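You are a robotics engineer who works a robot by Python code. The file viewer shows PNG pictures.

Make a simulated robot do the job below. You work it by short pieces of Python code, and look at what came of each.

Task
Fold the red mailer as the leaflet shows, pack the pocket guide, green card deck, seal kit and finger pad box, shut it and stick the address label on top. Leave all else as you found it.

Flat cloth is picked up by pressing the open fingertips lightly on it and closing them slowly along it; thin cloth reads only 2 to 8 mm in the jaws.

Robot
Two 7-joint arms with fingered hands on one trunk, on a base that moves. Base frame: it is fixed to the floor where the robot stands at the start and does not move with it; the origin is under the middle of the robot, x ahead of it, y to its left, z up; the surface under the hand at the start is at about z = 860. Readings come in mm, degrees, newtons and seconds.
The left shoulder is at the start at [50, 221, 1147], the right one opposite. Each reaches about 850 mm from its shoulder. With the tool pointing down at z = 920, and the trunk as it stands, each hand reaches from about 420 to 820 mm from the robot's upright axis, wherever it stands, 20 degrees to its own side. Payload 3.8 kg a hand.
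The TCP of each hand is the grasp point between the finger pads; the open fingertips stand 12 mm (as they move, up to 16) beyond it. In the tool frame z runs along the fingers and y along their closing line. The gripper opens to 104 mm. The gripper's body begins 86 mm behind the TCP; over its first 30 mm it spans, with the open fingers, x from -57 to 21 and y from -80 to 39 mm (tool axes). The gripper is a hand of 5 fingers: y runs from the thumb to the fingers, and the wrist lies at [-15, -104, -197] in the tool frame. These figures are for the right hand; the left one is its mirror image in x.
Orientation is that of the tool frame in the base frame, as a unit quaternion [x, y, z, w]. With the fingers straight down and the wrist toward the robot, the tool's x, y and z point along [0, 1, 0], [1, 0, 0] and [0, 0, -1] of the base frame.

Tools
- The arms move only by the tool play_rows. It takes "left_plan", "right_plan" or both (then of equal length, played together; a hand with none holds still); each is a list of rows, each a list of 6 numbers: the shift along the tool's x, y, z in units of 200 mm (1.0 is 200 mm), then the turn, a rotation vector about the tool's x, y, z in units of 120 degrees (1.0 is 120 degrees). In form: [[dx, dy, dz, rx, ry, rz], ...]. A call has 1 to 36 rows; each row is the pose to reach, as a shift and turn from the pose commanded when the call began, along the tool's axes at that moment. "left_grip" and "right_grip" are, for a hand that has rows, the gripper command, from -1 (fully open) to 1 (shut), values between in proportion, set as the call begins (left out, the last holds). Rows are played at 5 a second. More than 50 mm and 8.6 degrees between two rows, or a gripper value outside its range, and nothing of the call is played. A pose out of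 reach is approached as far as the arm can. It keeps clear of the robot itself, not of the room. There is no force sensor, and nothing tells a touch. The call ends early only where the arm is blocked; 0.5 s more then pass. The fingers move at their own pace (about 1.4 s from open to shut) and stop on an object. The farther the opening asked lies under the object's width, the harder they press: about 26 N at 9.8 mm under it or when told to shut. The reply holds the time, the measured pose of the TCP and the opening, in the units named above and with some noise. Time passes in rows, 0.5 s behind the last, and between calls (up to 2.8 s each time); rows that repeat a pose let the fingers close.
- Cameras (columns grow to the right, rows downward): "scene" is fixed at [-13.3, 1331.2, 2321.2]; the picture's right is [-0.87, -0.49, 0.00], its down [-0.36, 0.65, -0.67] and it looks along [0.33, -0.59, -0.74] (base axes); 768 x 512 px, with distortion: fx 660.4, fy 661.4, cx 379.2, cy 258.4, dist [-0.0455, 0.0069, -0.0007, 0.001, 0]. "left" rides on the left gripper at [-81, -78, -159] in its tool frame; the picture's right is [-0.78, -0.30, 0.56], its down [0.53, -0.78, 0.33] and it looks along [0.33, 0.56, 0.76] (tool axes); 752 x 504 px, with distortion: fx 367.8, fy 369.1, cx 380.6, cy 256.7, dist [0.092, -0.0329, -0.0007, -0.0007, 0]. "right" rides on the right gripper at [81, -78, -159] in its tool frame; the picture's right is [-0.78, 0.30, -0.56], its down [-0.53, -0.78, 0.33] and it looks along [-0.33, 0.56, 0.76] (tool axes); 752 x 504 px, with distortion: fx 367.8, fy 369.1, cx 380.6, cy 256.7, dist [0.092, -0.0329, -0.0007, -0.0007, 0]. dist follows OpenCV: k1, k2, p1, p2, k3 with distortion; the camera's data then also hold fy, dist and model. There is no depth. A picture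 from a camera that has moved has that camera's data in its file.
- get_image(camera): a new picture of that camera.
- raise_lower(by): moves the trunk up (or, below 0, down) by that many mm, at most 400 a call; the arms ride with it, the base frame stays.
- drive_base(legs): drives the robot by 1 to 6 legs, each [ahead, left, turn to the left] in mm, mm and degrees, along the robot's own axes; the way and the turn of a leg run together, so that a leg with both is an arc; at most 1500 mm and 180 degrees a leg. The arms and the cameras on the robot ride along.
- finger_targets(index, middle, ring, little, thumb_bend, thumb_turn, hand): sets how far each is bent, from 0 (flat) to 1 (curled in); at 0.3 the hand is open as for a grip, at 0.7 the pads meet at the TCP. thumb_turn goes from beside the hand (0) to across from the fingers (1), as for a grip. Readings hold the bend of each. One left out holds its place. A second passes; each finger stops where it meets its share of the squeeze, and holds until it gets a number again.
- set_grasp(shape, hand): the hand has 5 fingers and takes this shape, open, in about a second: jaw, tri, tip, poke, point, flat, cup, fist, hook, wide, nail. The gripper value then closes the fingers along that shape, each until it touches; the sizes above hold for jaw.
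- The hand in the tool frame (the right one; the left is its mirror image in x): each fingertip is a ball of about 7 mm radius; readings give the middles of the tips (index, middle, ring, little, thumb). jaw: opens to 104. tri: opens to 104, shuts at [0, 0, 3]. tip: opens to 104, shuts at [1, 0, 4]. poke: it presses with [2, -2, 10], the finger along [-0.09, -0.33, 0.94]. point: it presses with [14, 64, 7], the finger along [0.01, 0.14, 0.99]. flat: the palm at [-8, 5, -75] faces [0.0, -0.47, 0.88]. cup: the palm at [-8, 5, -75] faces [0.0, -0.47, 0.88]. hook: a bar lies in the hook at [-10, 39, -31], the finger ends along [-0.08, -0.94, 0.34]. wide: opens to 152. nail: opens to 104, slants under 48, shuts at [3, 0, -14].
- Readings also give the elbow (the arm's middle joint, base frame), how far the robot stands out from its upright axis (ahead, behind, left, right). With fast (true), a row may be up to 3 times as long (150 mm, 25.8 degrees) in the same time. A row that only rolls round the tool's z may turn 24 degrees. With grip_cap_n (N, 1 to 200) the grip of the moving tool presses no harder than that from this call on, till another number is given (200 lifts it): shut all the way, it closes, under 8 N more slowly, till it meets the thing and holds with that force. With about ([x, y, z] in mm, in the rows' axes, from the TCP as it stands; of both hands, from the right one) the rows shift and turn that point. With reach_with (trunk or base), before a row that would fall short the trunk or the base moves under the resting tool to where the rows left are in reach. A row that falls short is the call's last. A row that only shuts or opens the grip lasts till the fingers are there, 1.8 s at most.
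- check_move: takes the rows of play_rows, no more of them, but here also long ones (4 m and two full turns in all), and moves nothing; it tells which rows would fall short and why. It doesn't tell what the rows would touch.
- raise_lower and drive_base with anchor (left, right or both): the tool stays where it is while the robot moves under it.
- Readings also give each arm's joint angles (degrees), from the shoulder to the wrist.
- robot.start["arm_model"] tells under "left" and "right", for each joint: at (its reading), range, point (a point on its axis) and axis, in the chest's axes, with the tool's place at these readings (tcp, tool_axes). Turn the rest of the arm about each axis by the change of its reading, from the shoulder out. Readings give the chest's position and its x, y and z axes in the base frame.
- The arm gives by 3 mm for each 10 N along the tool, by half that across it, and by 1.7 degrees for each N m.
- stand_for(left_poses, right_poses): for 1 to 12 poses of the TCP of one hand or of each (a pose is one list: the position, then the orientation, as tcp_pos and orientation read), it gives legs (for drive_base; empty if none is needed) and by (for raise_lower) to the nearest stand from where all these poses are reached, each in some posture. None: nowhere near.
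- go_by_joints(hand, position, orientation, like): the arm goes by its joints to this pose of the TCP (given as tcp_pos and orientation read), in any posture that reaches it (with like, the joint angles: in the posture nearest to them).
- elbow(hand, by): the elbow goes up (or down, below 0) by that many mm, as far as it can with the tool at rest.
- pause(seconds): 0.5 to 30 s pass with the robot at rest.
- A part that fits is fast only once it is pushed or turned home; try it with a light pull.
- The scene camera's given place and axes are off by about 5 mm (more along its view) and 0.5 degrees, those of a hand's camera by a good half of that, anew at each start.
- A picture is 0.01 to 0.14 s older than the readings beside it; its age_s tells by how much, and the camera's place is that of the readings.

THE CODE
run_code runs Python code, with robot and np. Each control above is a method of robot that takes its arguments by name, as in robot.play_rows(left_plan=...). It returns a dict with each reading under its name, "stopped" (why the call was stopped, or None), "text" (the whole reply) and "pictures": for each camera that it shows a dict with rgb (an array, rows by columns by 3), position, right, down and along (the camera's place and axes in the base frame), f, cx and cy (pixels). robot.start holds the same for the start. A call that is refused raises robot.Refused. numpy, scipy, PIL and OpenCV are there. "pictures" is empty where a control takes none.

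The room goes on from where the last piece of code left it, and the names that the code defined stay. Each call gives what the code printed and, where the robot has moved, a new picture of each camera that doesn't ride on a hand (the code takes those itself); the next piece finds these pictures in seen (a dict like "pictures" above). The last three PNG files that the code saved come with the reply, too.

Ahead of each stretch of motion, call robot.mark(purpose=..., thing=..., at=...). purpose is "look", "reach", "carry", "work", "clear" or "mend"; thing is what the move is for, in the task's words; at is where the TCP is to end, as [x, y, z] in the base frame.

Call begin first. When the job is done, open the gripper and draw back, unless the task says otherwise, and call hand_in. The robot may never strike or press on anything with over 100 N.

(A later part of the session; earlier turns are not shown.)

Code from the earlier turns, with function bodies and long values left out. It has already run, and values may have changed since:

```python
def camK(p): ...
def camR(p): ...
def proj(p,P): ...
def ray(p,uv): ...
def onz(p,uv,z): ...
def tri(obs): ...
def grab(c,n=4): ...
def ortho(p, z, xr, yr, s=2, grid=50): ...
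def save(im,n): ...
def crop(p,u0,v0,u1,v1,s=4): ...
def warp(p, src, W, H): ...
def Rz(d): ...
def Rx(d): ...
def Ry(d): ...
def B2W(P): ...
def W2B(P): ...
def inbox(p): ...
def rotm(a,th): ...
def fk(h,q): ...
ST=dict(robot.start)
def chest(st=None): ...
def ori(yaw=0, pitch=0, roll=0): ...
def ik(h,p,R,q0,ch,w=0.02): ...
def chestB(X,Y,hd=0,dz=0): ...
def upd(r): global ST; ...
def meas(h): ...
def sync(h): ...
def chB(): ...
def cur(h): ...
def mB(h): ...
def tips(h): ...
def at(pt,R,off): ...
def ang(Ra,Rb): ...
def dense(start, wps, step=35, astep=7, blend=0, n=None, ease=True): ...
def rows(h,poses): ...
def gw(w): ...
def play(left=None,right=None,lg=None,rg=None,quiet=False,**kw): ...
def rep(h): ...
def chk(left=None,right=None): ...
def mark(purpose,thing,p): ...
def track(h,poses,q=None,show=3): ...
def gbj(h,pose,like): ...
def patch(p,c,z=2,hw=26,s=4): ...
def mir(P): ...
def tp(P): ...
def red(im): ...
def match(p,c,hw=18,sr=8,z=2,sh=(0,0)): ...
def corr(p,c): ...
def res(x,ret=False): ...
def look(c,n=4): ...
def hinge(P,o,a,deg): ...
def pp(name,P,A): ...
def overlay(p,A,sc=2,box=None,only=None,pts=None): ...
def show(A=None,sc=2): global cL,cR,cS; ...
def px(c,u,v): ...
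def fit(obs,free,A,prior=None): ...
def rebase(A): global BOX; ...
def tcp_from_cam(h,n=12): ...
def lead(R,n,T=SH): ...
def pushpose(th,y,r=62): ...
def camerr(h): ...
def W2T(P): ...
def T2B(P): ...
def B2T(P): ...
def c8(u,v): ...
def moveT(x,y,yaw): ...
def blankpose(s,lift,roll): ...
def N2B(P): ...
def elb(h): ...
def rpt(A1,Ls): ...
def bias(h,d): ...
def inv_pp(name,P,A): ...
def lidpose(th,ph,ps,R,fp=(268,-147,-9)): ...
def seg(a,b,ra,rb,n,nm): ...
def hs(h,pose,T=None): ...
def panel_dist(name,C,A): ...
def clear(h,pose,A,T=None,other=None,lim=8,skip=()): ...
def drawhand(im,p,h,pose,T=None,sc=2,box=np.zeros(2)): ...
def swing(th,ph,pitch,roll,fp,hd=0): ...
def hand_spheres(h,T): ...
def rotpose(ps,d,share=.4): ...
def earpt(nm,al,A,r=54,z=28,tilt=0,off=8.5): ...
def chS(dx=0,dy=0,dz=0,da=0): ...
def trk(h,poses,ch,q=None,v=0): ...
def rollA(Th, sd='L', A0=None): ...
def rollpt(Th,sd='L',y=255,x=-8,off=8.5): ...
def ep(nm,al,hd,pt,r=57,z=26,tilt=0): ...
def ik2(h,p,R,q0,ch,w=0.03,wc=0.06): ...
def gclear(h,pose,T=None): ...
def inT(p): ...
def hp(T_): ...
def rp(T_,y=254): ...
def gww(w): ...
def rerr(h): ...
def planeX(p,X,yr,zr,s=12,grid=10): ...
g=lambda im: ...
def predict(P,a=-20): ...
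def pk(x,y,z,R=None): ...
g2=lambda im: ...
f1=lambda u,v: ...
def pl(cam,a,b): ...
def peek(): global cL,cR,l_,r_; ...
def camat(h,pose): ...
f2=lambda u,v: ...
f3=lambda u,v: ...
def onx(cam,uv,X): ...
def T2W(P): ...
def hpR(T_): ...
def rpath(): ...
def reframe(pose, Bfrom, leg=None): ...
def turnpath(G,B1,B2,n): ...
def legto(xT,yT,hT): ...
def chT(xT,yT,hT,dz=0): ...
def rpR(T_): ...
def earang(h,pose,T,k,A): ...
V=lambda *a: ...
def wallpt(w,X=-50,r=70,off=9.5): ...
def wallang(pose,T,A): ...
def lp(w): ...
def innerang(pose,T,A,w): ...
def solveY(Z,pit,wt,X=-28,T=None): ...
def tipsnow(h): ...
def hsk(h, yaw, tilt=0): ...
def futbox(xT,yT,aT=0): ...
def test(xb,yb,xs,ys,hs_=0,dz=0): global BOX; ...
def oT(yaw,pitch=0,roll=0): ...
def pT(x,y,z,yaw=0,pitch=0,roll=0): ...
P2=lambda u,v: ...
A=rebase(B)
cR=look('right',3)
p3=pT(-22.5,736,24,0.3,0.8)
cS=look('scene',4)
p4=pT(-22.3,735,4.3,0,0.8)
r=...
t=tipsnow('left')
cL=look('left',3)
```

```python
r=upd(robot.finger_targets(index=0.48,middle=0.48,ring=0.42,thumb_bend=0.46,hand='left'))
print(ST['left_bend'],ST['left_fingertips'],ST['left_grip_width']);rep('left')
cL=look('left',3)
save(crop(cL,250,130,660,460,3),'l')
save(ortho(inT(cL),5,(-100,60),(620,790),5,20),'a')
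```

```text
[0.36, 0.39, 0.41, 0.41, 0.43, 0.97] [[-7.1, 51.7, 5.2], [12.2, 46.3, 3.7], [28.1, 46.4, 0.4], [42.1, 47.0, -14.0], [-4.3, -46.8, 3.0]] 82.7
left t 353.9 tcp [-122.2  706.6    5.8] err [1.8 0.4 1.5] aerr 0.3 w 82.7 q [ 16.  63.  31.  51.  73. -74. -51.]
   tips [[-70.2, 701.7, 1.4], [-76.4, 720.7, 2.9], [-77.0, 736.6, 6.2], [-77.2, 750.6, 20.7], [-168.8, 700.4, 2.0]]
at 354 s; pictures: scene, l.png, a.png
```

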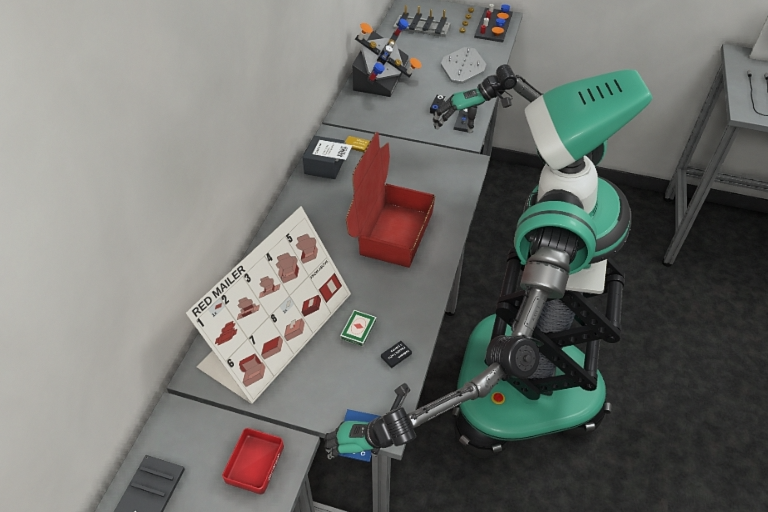

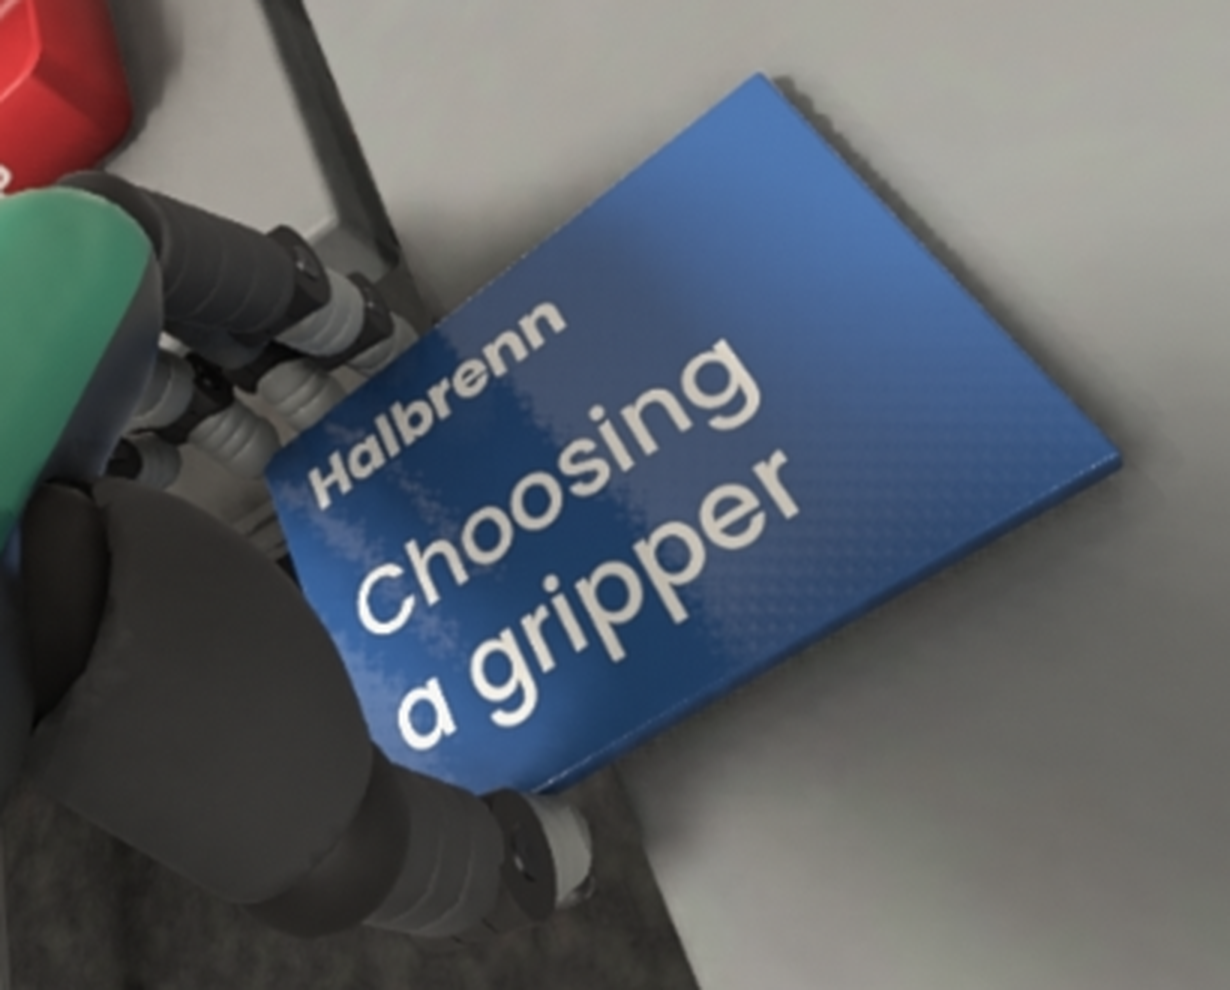

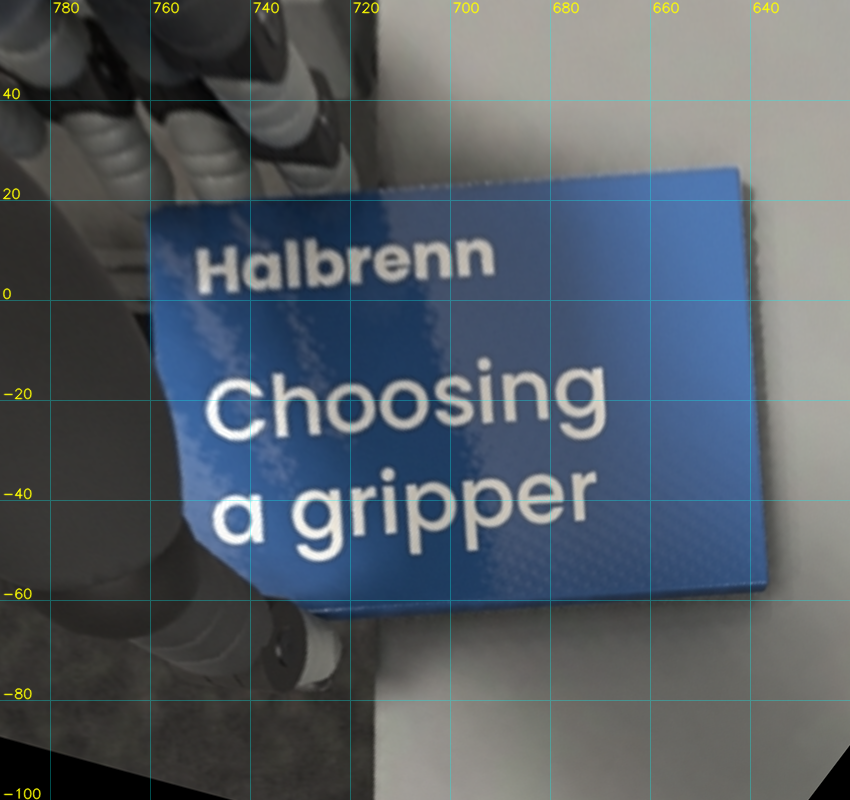

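```python
mark('carry','pocket guide',V(0,50,14))
r=play(left=[pT(-22.3,735,7,0,.8),pT(-22.3,735,12,0,.8),pT(-22.3,733,18,0,.8),pT(-22,724,24,0,.8),pT(-21,708,28,0,.8),pT(-20,696,30,0,.8)])
print(ST['left_bend'],ST['left_fingertips'],ST['left_grip_width'])
cL=look('left',3)
save(crop(cL,250,130,660,460,3),'l')
save(ortho(inT(cL),30,(-100,60),(580,750),5,20),'a')
```

```text
left t 355.6 tcp [-120.4  665.5   31.7] err [-0.1 -1.9  1.7] aerr 0.3 w 82.5 q [  3.  60.  41.  68.  71. -76. -40.]
   tips [[-69.6, 660.3, 27.2], [-74.2, 678.8, 28.4], [-74.8, 694.0, 32.6], [-75.2, 709.5, 46.7], [-166.9, 659.2, 28.0]]
[0.36, 0.39, 0.41, 0.41, 0.42, 0.98] [[-7.3, 50.4, 5.2], [11.4, 46.6, 4.0], [26.7, 46.7, -0.1], [42.2, 47.1, -14.1], [-4.3, -46.8, 3.0]] 82.5
at 356 s; pictures: scene, l.png, a.png
```

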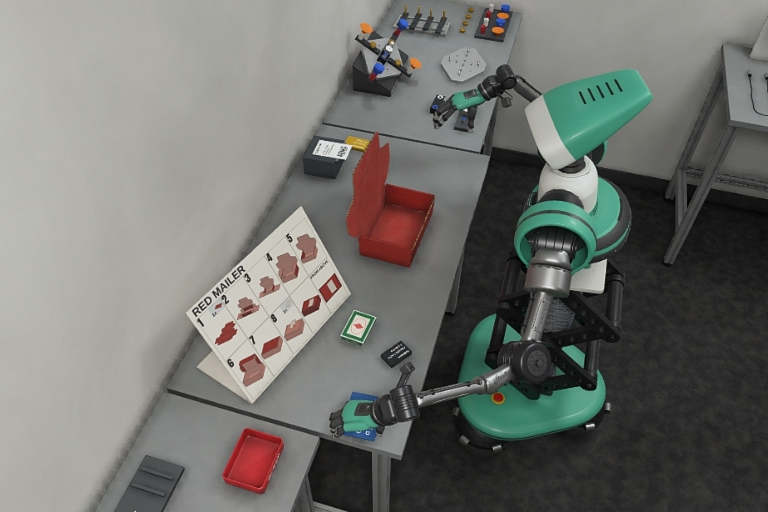

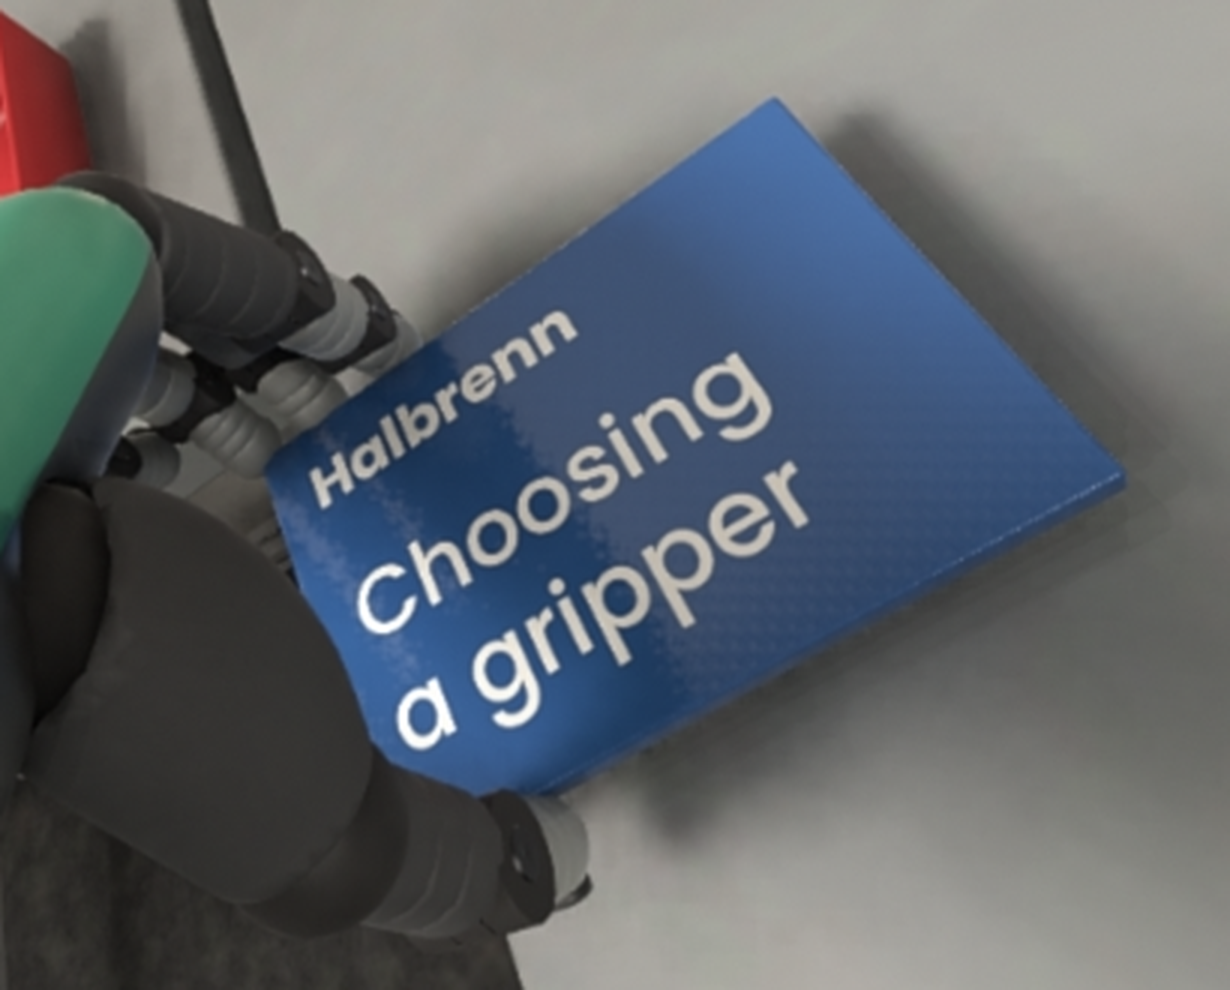

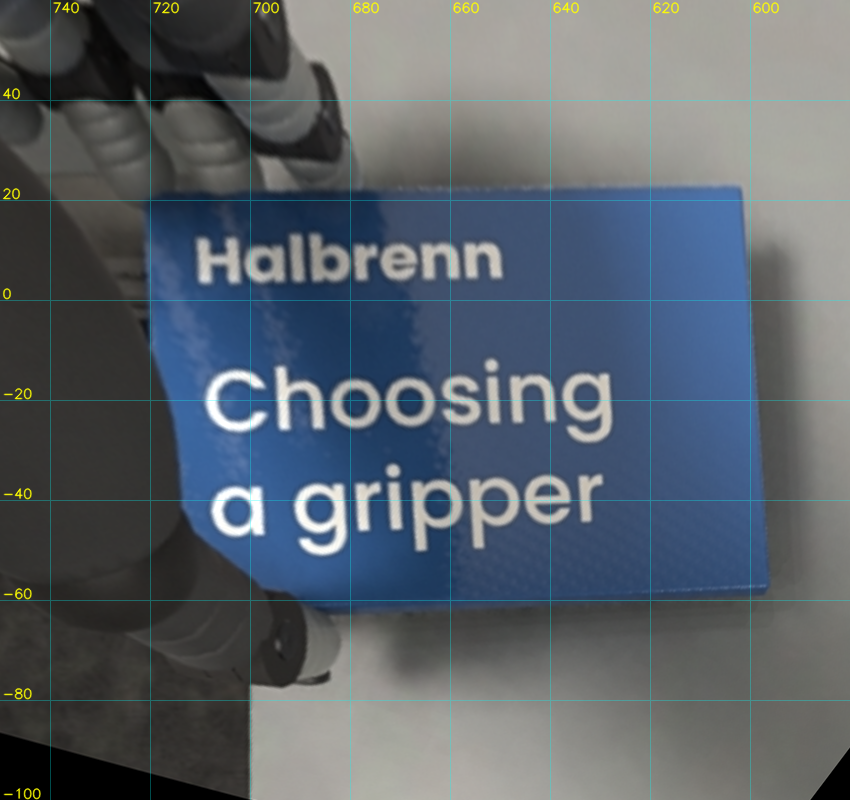

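```python
Rg=ori(-2,0.8)
W=[pT(0,610,75,0,.8),pT(42,430,112,-2,.8),(V(-14,190,122),Rg),(V(-6,50,116),Rg),(V(-4,29,85),Rg),(V(-4,29,34),Rg)]
P=dense(cur('left'),W,step=38,blend=0.9)
Q,E=trk('left',P,chB());print(len(P),E.max(),Q.min(0).round(),Q.max(0).round())
for p in P[-10:]+[(V(-4,29,16),Rg)]: print(p[0].round(),clear('left',p,A,lim=12))
print(B2T(mB('right')[0]))
chk(left=P)
```

```text
21 0.0044235122499363694 [  -1.   25.  -47.   72.   20. -105.  -37.] [ 53.  60.  43. 127.  71. -77.  50.]
[-27. 272. 118.] {}
[-21. 236. 120.] {}
[-16. 199. 121.] {}
[-13. 163. 121.] {}
[-10. 126. 119.] {}
[ -8.  90. 118.] {}
[ -6.  57. 110.] {}
[-5. 36. 87.] {}
[-4. 29. 52.] {}
[-4. 29. 34.] {}
[-4. 29. 16.] {'indexT>base+': 3, 'middleT>base+': 4, 'ringT>base+': 8, 'thumbT>base+': 3, 'indexT>table': 4, 'middleT>table': 5, 'ringT>table': 9, 'thumbT>table': 4}
[ -11.64 -312.48  171.6 ]
every row is in reach
left fingertips at the last pose, as now bent (base frame): [[675.0, 113.0, 889.0], [670.0, 132.0, 890.0], [666.0, 147.0, 894.0], [665.0, 162.0, 908.0], [579.0, 103.0, 890.0]]
at 356 s; pictures: scene
```

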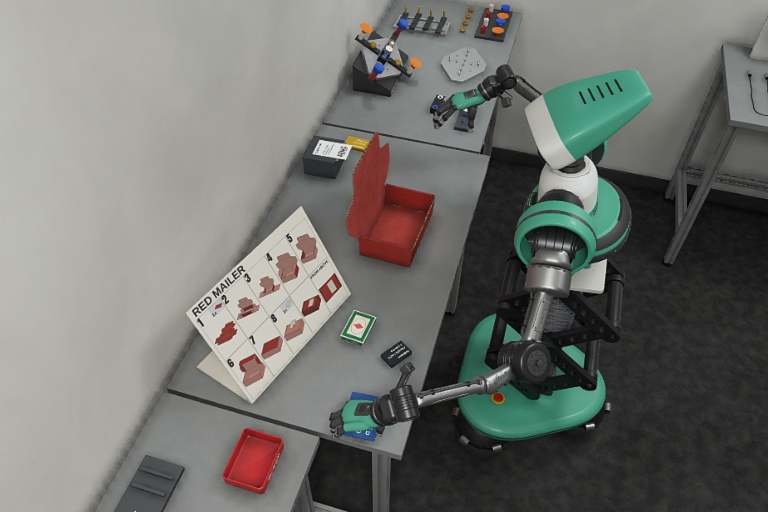

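```python
mark('carry','pocket guide',V(-4,29,17))
r=play(left=P)
print(ST['left_bend'],ST['left_fingertips'],ST['left_grip_width'])
show(A)
```

```text
left t 360.2 tcp [-0.5 26.7 32.2] err [ 3.5 -2.3 -1.8] aerr 0.3 w 82.4 q [ 49.  28. -50. 118.  22. -95.  52.]
   tips [[49.7, 17.8, 27.8], [46.5, 36.7, 28.9], [47.0, 52.0, 32.9], [47.7, 67.5, 46.9], [-47.7, 25.8, 28.4]]
[0.36, 0.39, 0.41, 0.41, 0.42, 0.98] [[-7.3, 50.4, 5.2], [11.4, 46.6, 4.0], [26.7, 46.7, -0.1], [42.2, 47.1, -14.1], [-2.4, -47.2, 3.1]] 82.4
at 360 s; pictures: scene, l.png, r.png, s.png
```

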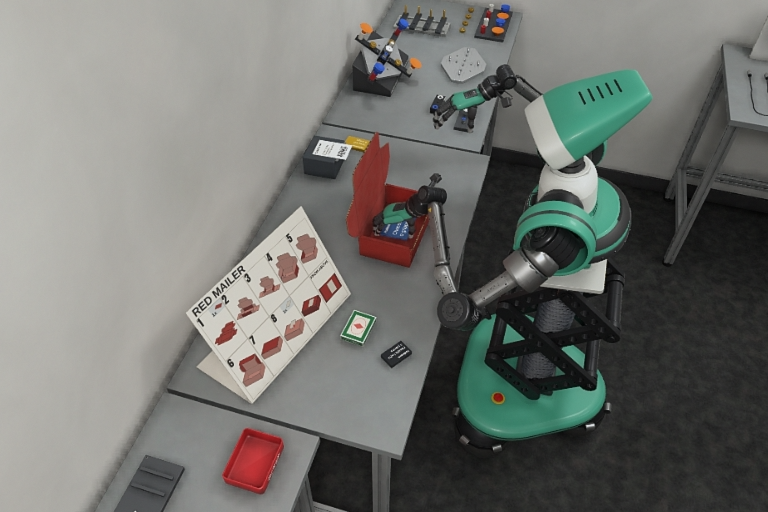

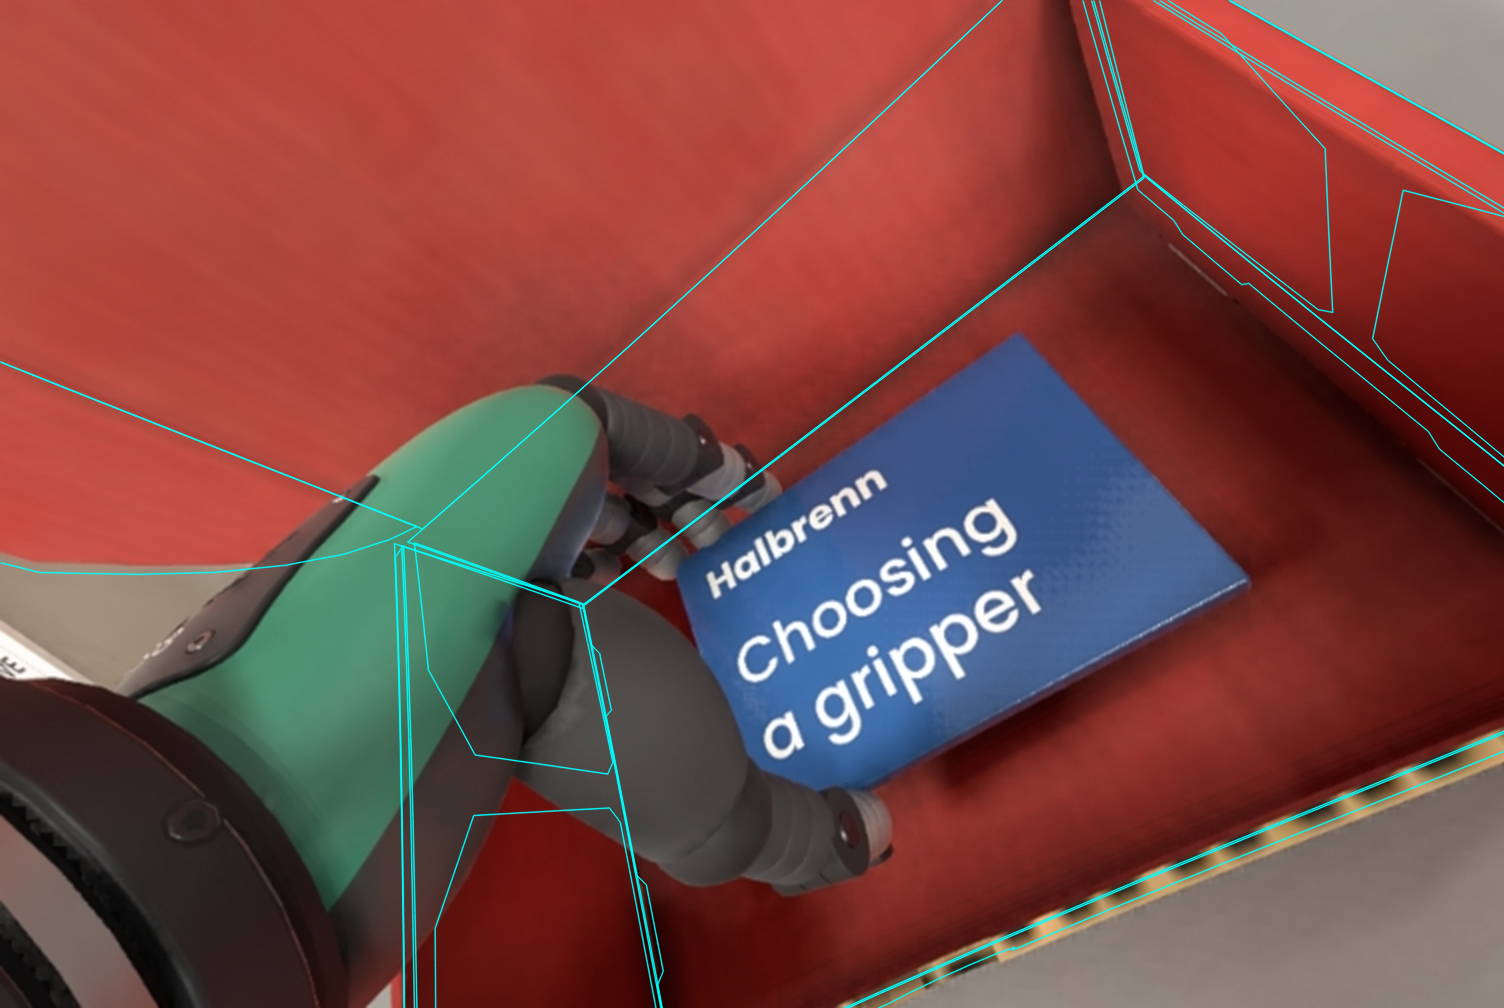

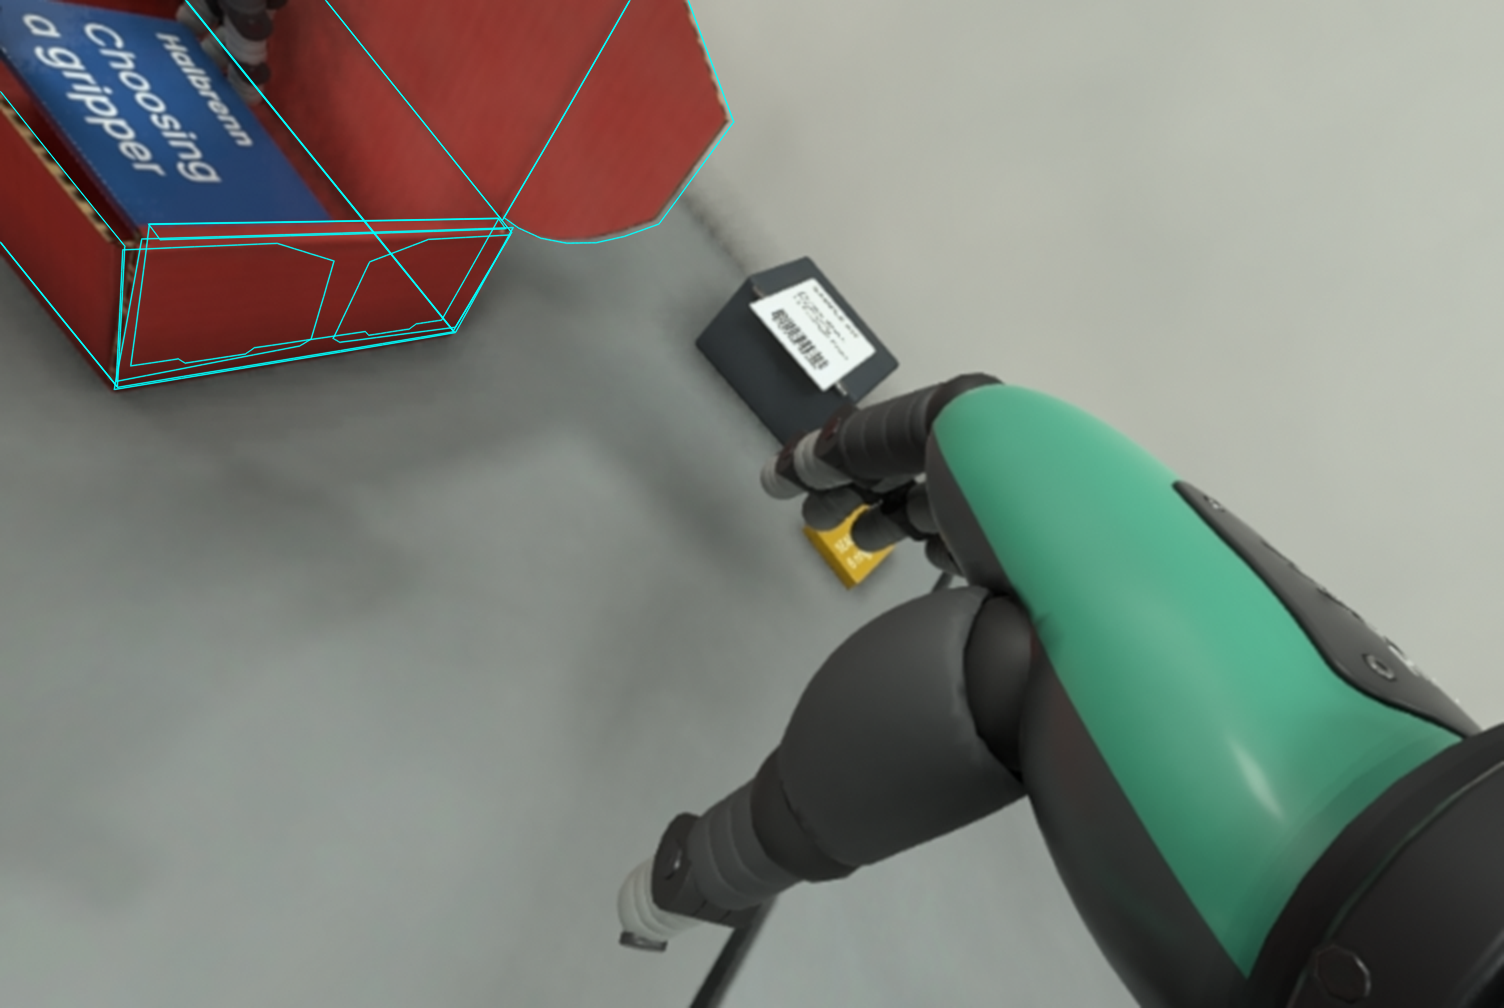

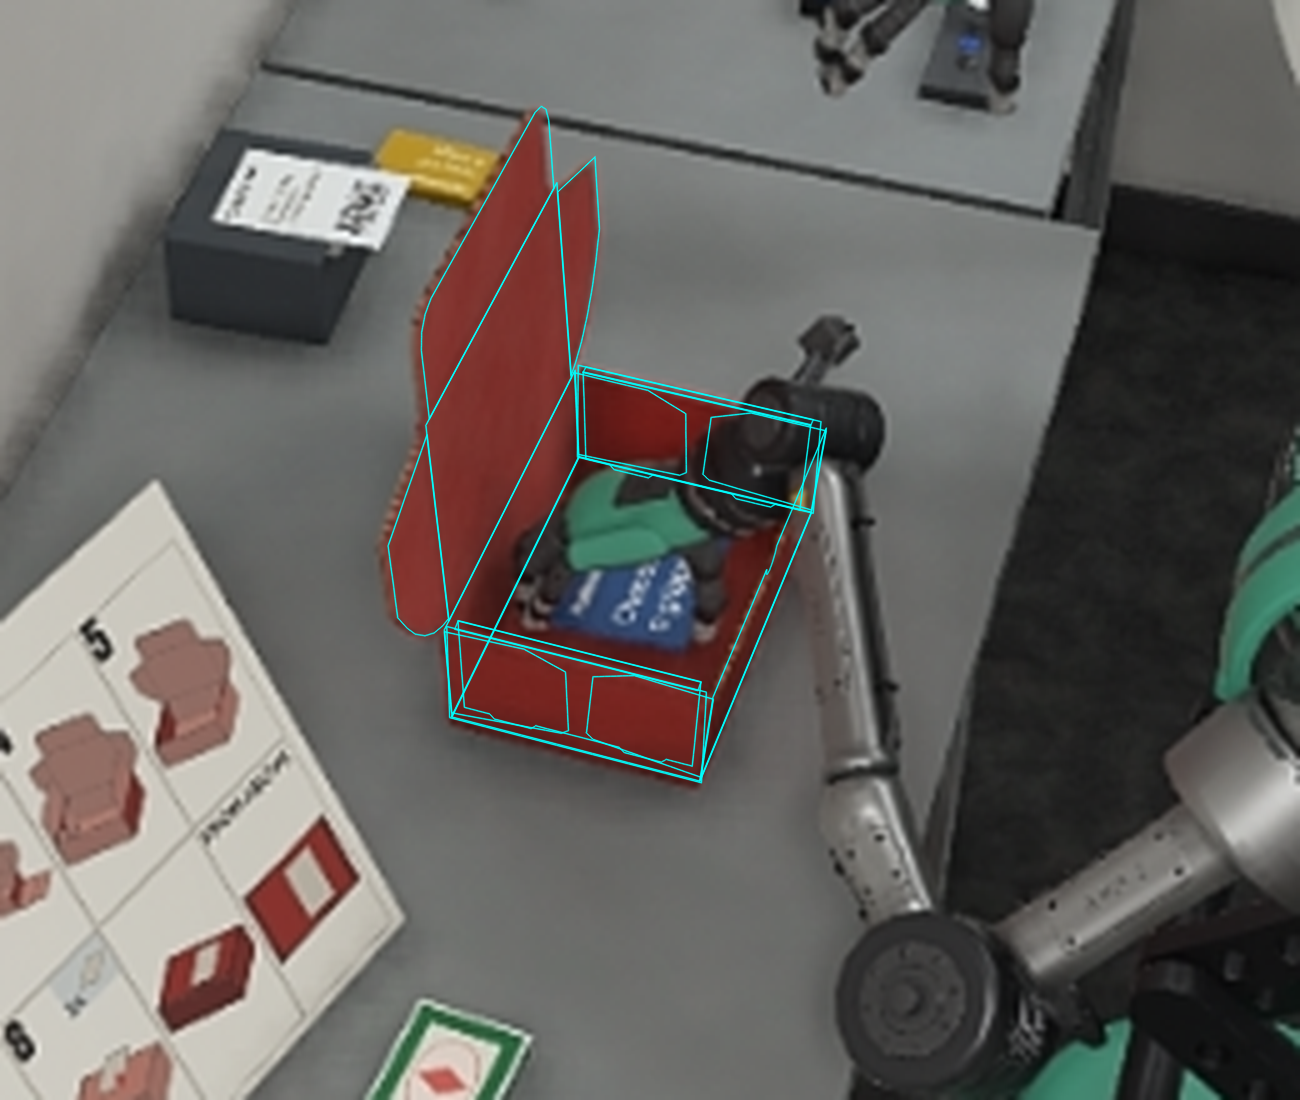

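```python
r=play(left=dense(cur('left'),[(V(-6,30,17.5),Rg)],n=3))
mark('clear','pocket guide',V(-6,36,112))
r=play(left=[cur('left')],lg=gw(98))
print(ST['left_bend'],ST['left_fingertips'],ST['left_grip_width'])
cL=look('left',3);cS=look('scene',6)
save(crop(cL,0,0,752,504,2),'l')
save(ortho(inT(cS),16,(-120,160),(320,540),5,20),'a')
save(ortho(inT(cR),12,(250,420),(-420,-240),5,20),'b')
```

```text
left t 361.2 tcp [-3.5 26.6 16.8] err [ 2.5 -3.4 -0.7] aerr 0.3 w 82.4 q [ 48.  29. -51. 118.  21. -93.  53.]
   tips [[46.7, 17.7, 12.4], [43.5, 36.5, 13.5], [44.0, 51.8, 17.5], [44.7, 67.3, 31.5], [-50.7, 25.7, 13.0]]
left t 362.7 tcp [-3.5 26.6 17.2] err [ 2.5 -3.4 -0.3] aerr 0.4 w 95.3 q [ 48.  29. -51. 118.  21. -93.  53.]
   tips [[53.0, 18.6, 14.2], [53.2, 35.7, 14.3], [53.4, 52.7, 18.3], [53.0, 68.1, 35.1], [-60.4, 28.1, 13.4]]
[0.32, 0.33, 0.33, 0.33, 0.34, 0.97] [[-6.2, 56.6, 4.0], [10.9, 56.3, 3.8], [27.9, 56.0, -0.3], [43.2, 55.4, -17.2], [-0.3, -57.0, 2.8]] 95.3
at 363 s; pictures: scene, l.png, a.png, b.png
```

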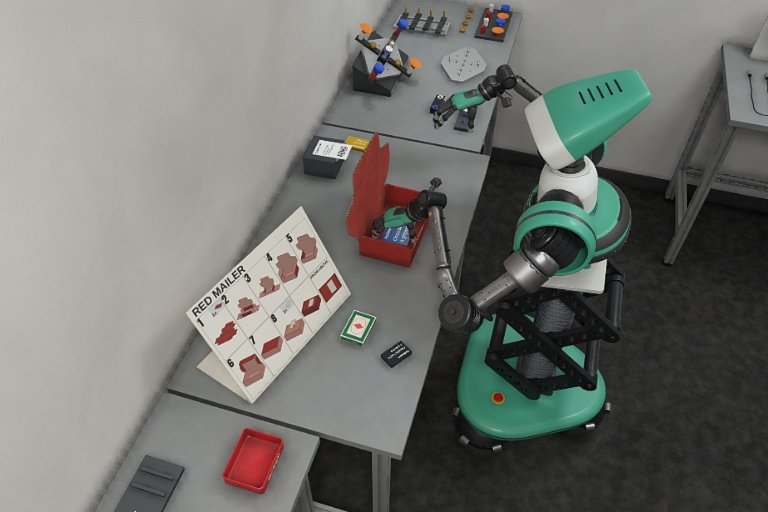

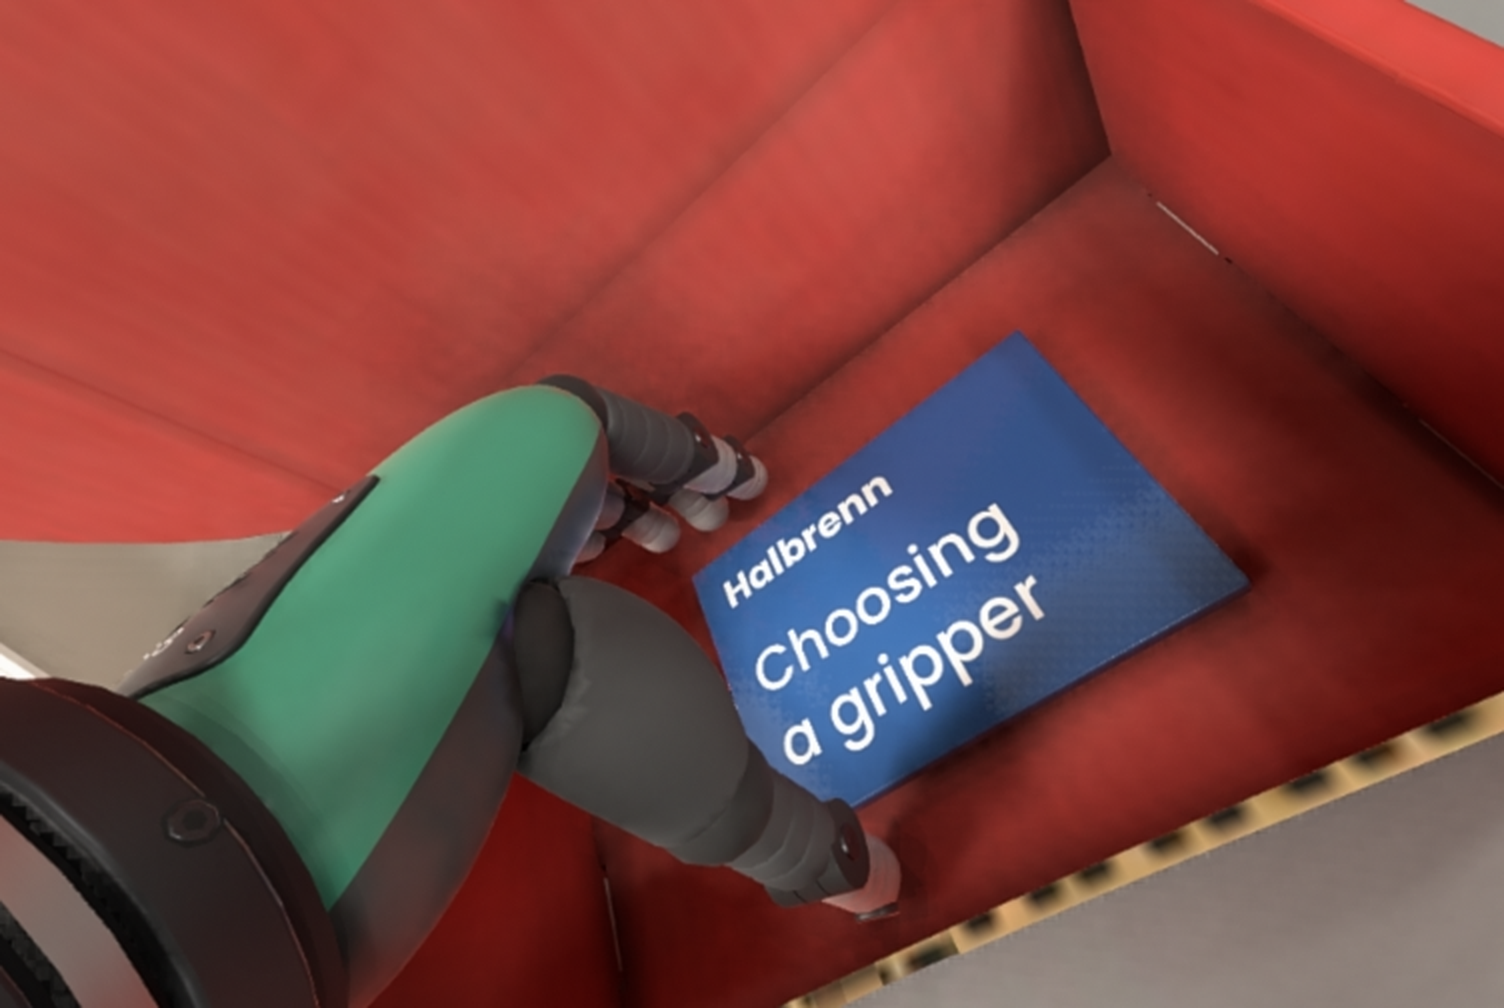

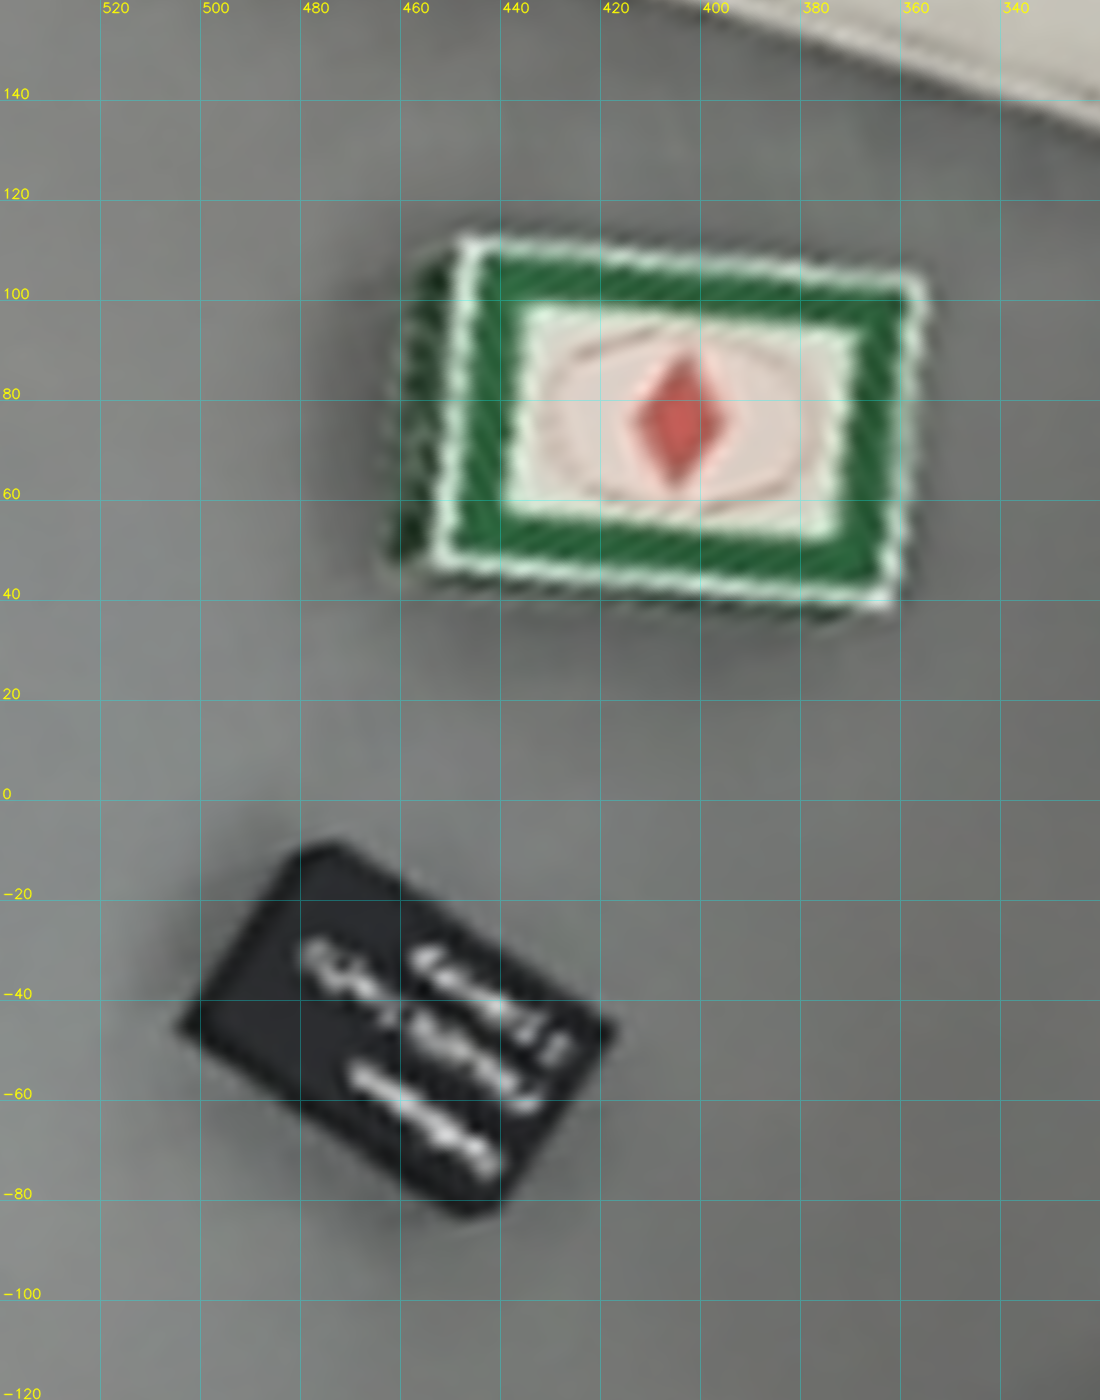

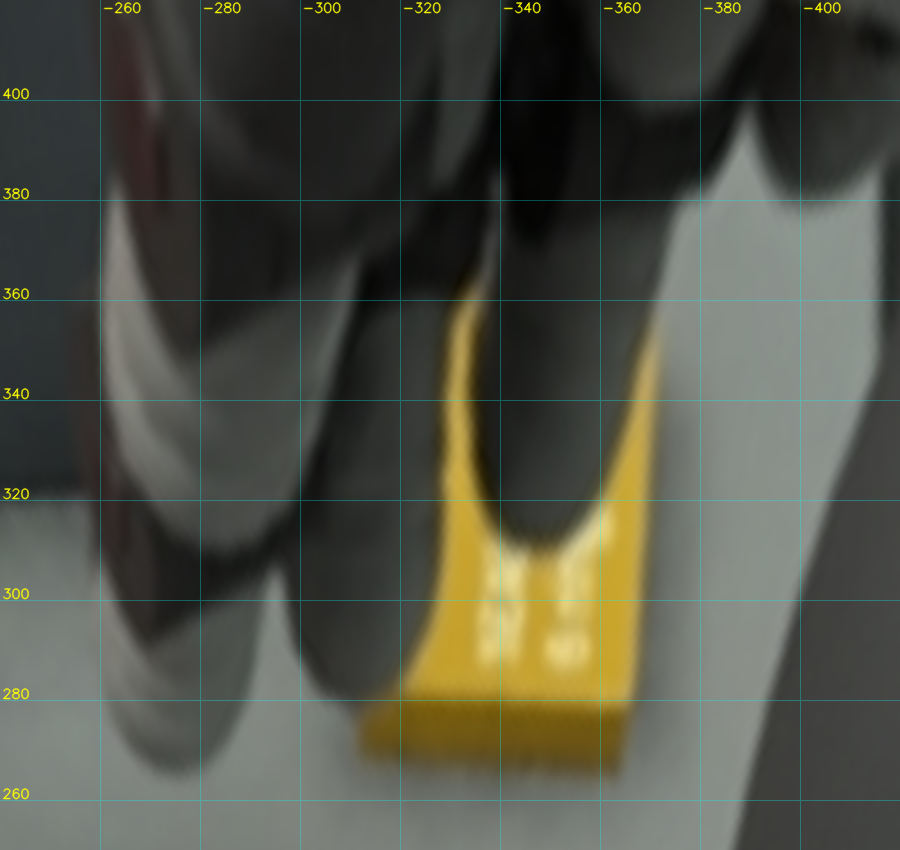

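```python
PL=dense(cur('left'),[(V(-6,33,80),Rg),(V(-8,70,116),Rg),(V(-16,190,116),Rg),pT(52,325,92,-4,.8),pT(72,400,56,-5,.8)],step=42,blend=0.8)
PR=dense(cur('right'),[pT(150,-335,125,8,7),pT(308,-340,62,-4,.8)],step=42,blend=1,n=len(PL))
for h,P_ in(('left',PL),('right',PR)):
    Q,E=trk(h,P_,chB());print(h,len(P_),E.max(),Q[-1].round())
bad=[(p[0].round(),clear('left',p,A,lim=4)) for p in PL if clear('left',p,A,lim=4)]
print(bad)
chk(left=PL,right=PR)
if not bad:
    mark('reach','green card deck',pT(76,403,13)[0])
    r=play(left=PL,right=PR,lg=gw(90))
    cL=look('left',3);cR=look('right',3);cS=look('scene',4)
    save(ortho(inT(cL),17,(0,170),(320,490),5,20),'a')
    save(ortho(inT(cR),13,(250,420),(-420,-250),5,20),'b')
    save(np.hstack([cL['rgb'],cR['rgb']]),'l')
    for h in('left','right'):print(B2T(mB(h)[0]),B2T(tips(h)).round(1).tolist())
```

```text
left 12 0.006274935742031357 [  8.  60.  12. 113.  59. -74.  10.]
right 12 0.012973231425859572 [ 72.  30. -33.  52.  38. -68.   9.]
[]
every row is in reach
left fingertips at the last pose, as now bent (base frame): [[603.0, 453.0, 913.0], [601.0, 470.0, 913.0], [598.0, 486.0, 917.0], [595.0, 501.0, 935.0], [490.0, 443.0, 914.0]]
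right fingertips at the last pose, as now bent (base frame): [[998.0, -205.0, 918.0], [1000.0, -222.0, 917.0], [1004.0, -237.0, 921.0], [1002.0, -253.0, 937.0], [885.0, -228.0, 917.0]]
left t 365.7 tcp [-14.9 370.3  57.2] err [ 2.2 -4.8  1.2] aerr 0.4 w 90.3 q [  6.  66.  10. 113.  62. -69.  14.]
   tips [[37.1, 362.3, 54.1], [37.5, 378.8, 53.7], [39.2, 396.3, 57.9], [38.5, 410.6, 75.4], [-68.1, 372.5, 53.5]]
right t 365.7 tcp [ 246.9 -360.    60.4] err [-0.1 -4.6 -1.6] aerr 0.4 w 101.9 q [ 73.  31. -36.  52.  41. -67.  10.]
   tips [[303.5, -355.3, 58.4], [303.7, -372.5, 56.7], [303.4, -389.4, 60.9], [299.4, -403.8, 78.2], [189.3, -358.3, 57.7]]
[ 74.   395.16  57.2 ] [[125.6, 385.2, 54.1], [126.6, 401.6, 53.7], [129.0, 419.1, 57.9], [128.9, 433.4, 75.4], [20.9, 399.4, 53.5]]
[ 307.75 -344.6    60.4 ] [[364.5, -342.1, 58.4], [364.1, -359.3, 56.7], [363.1, -376.2, 60.9], [358.6, -390.4, 78.2], [250.2, -340.7, 57.7]]
at 366 s; pictures: scene, a.png, b.png, l.png
```

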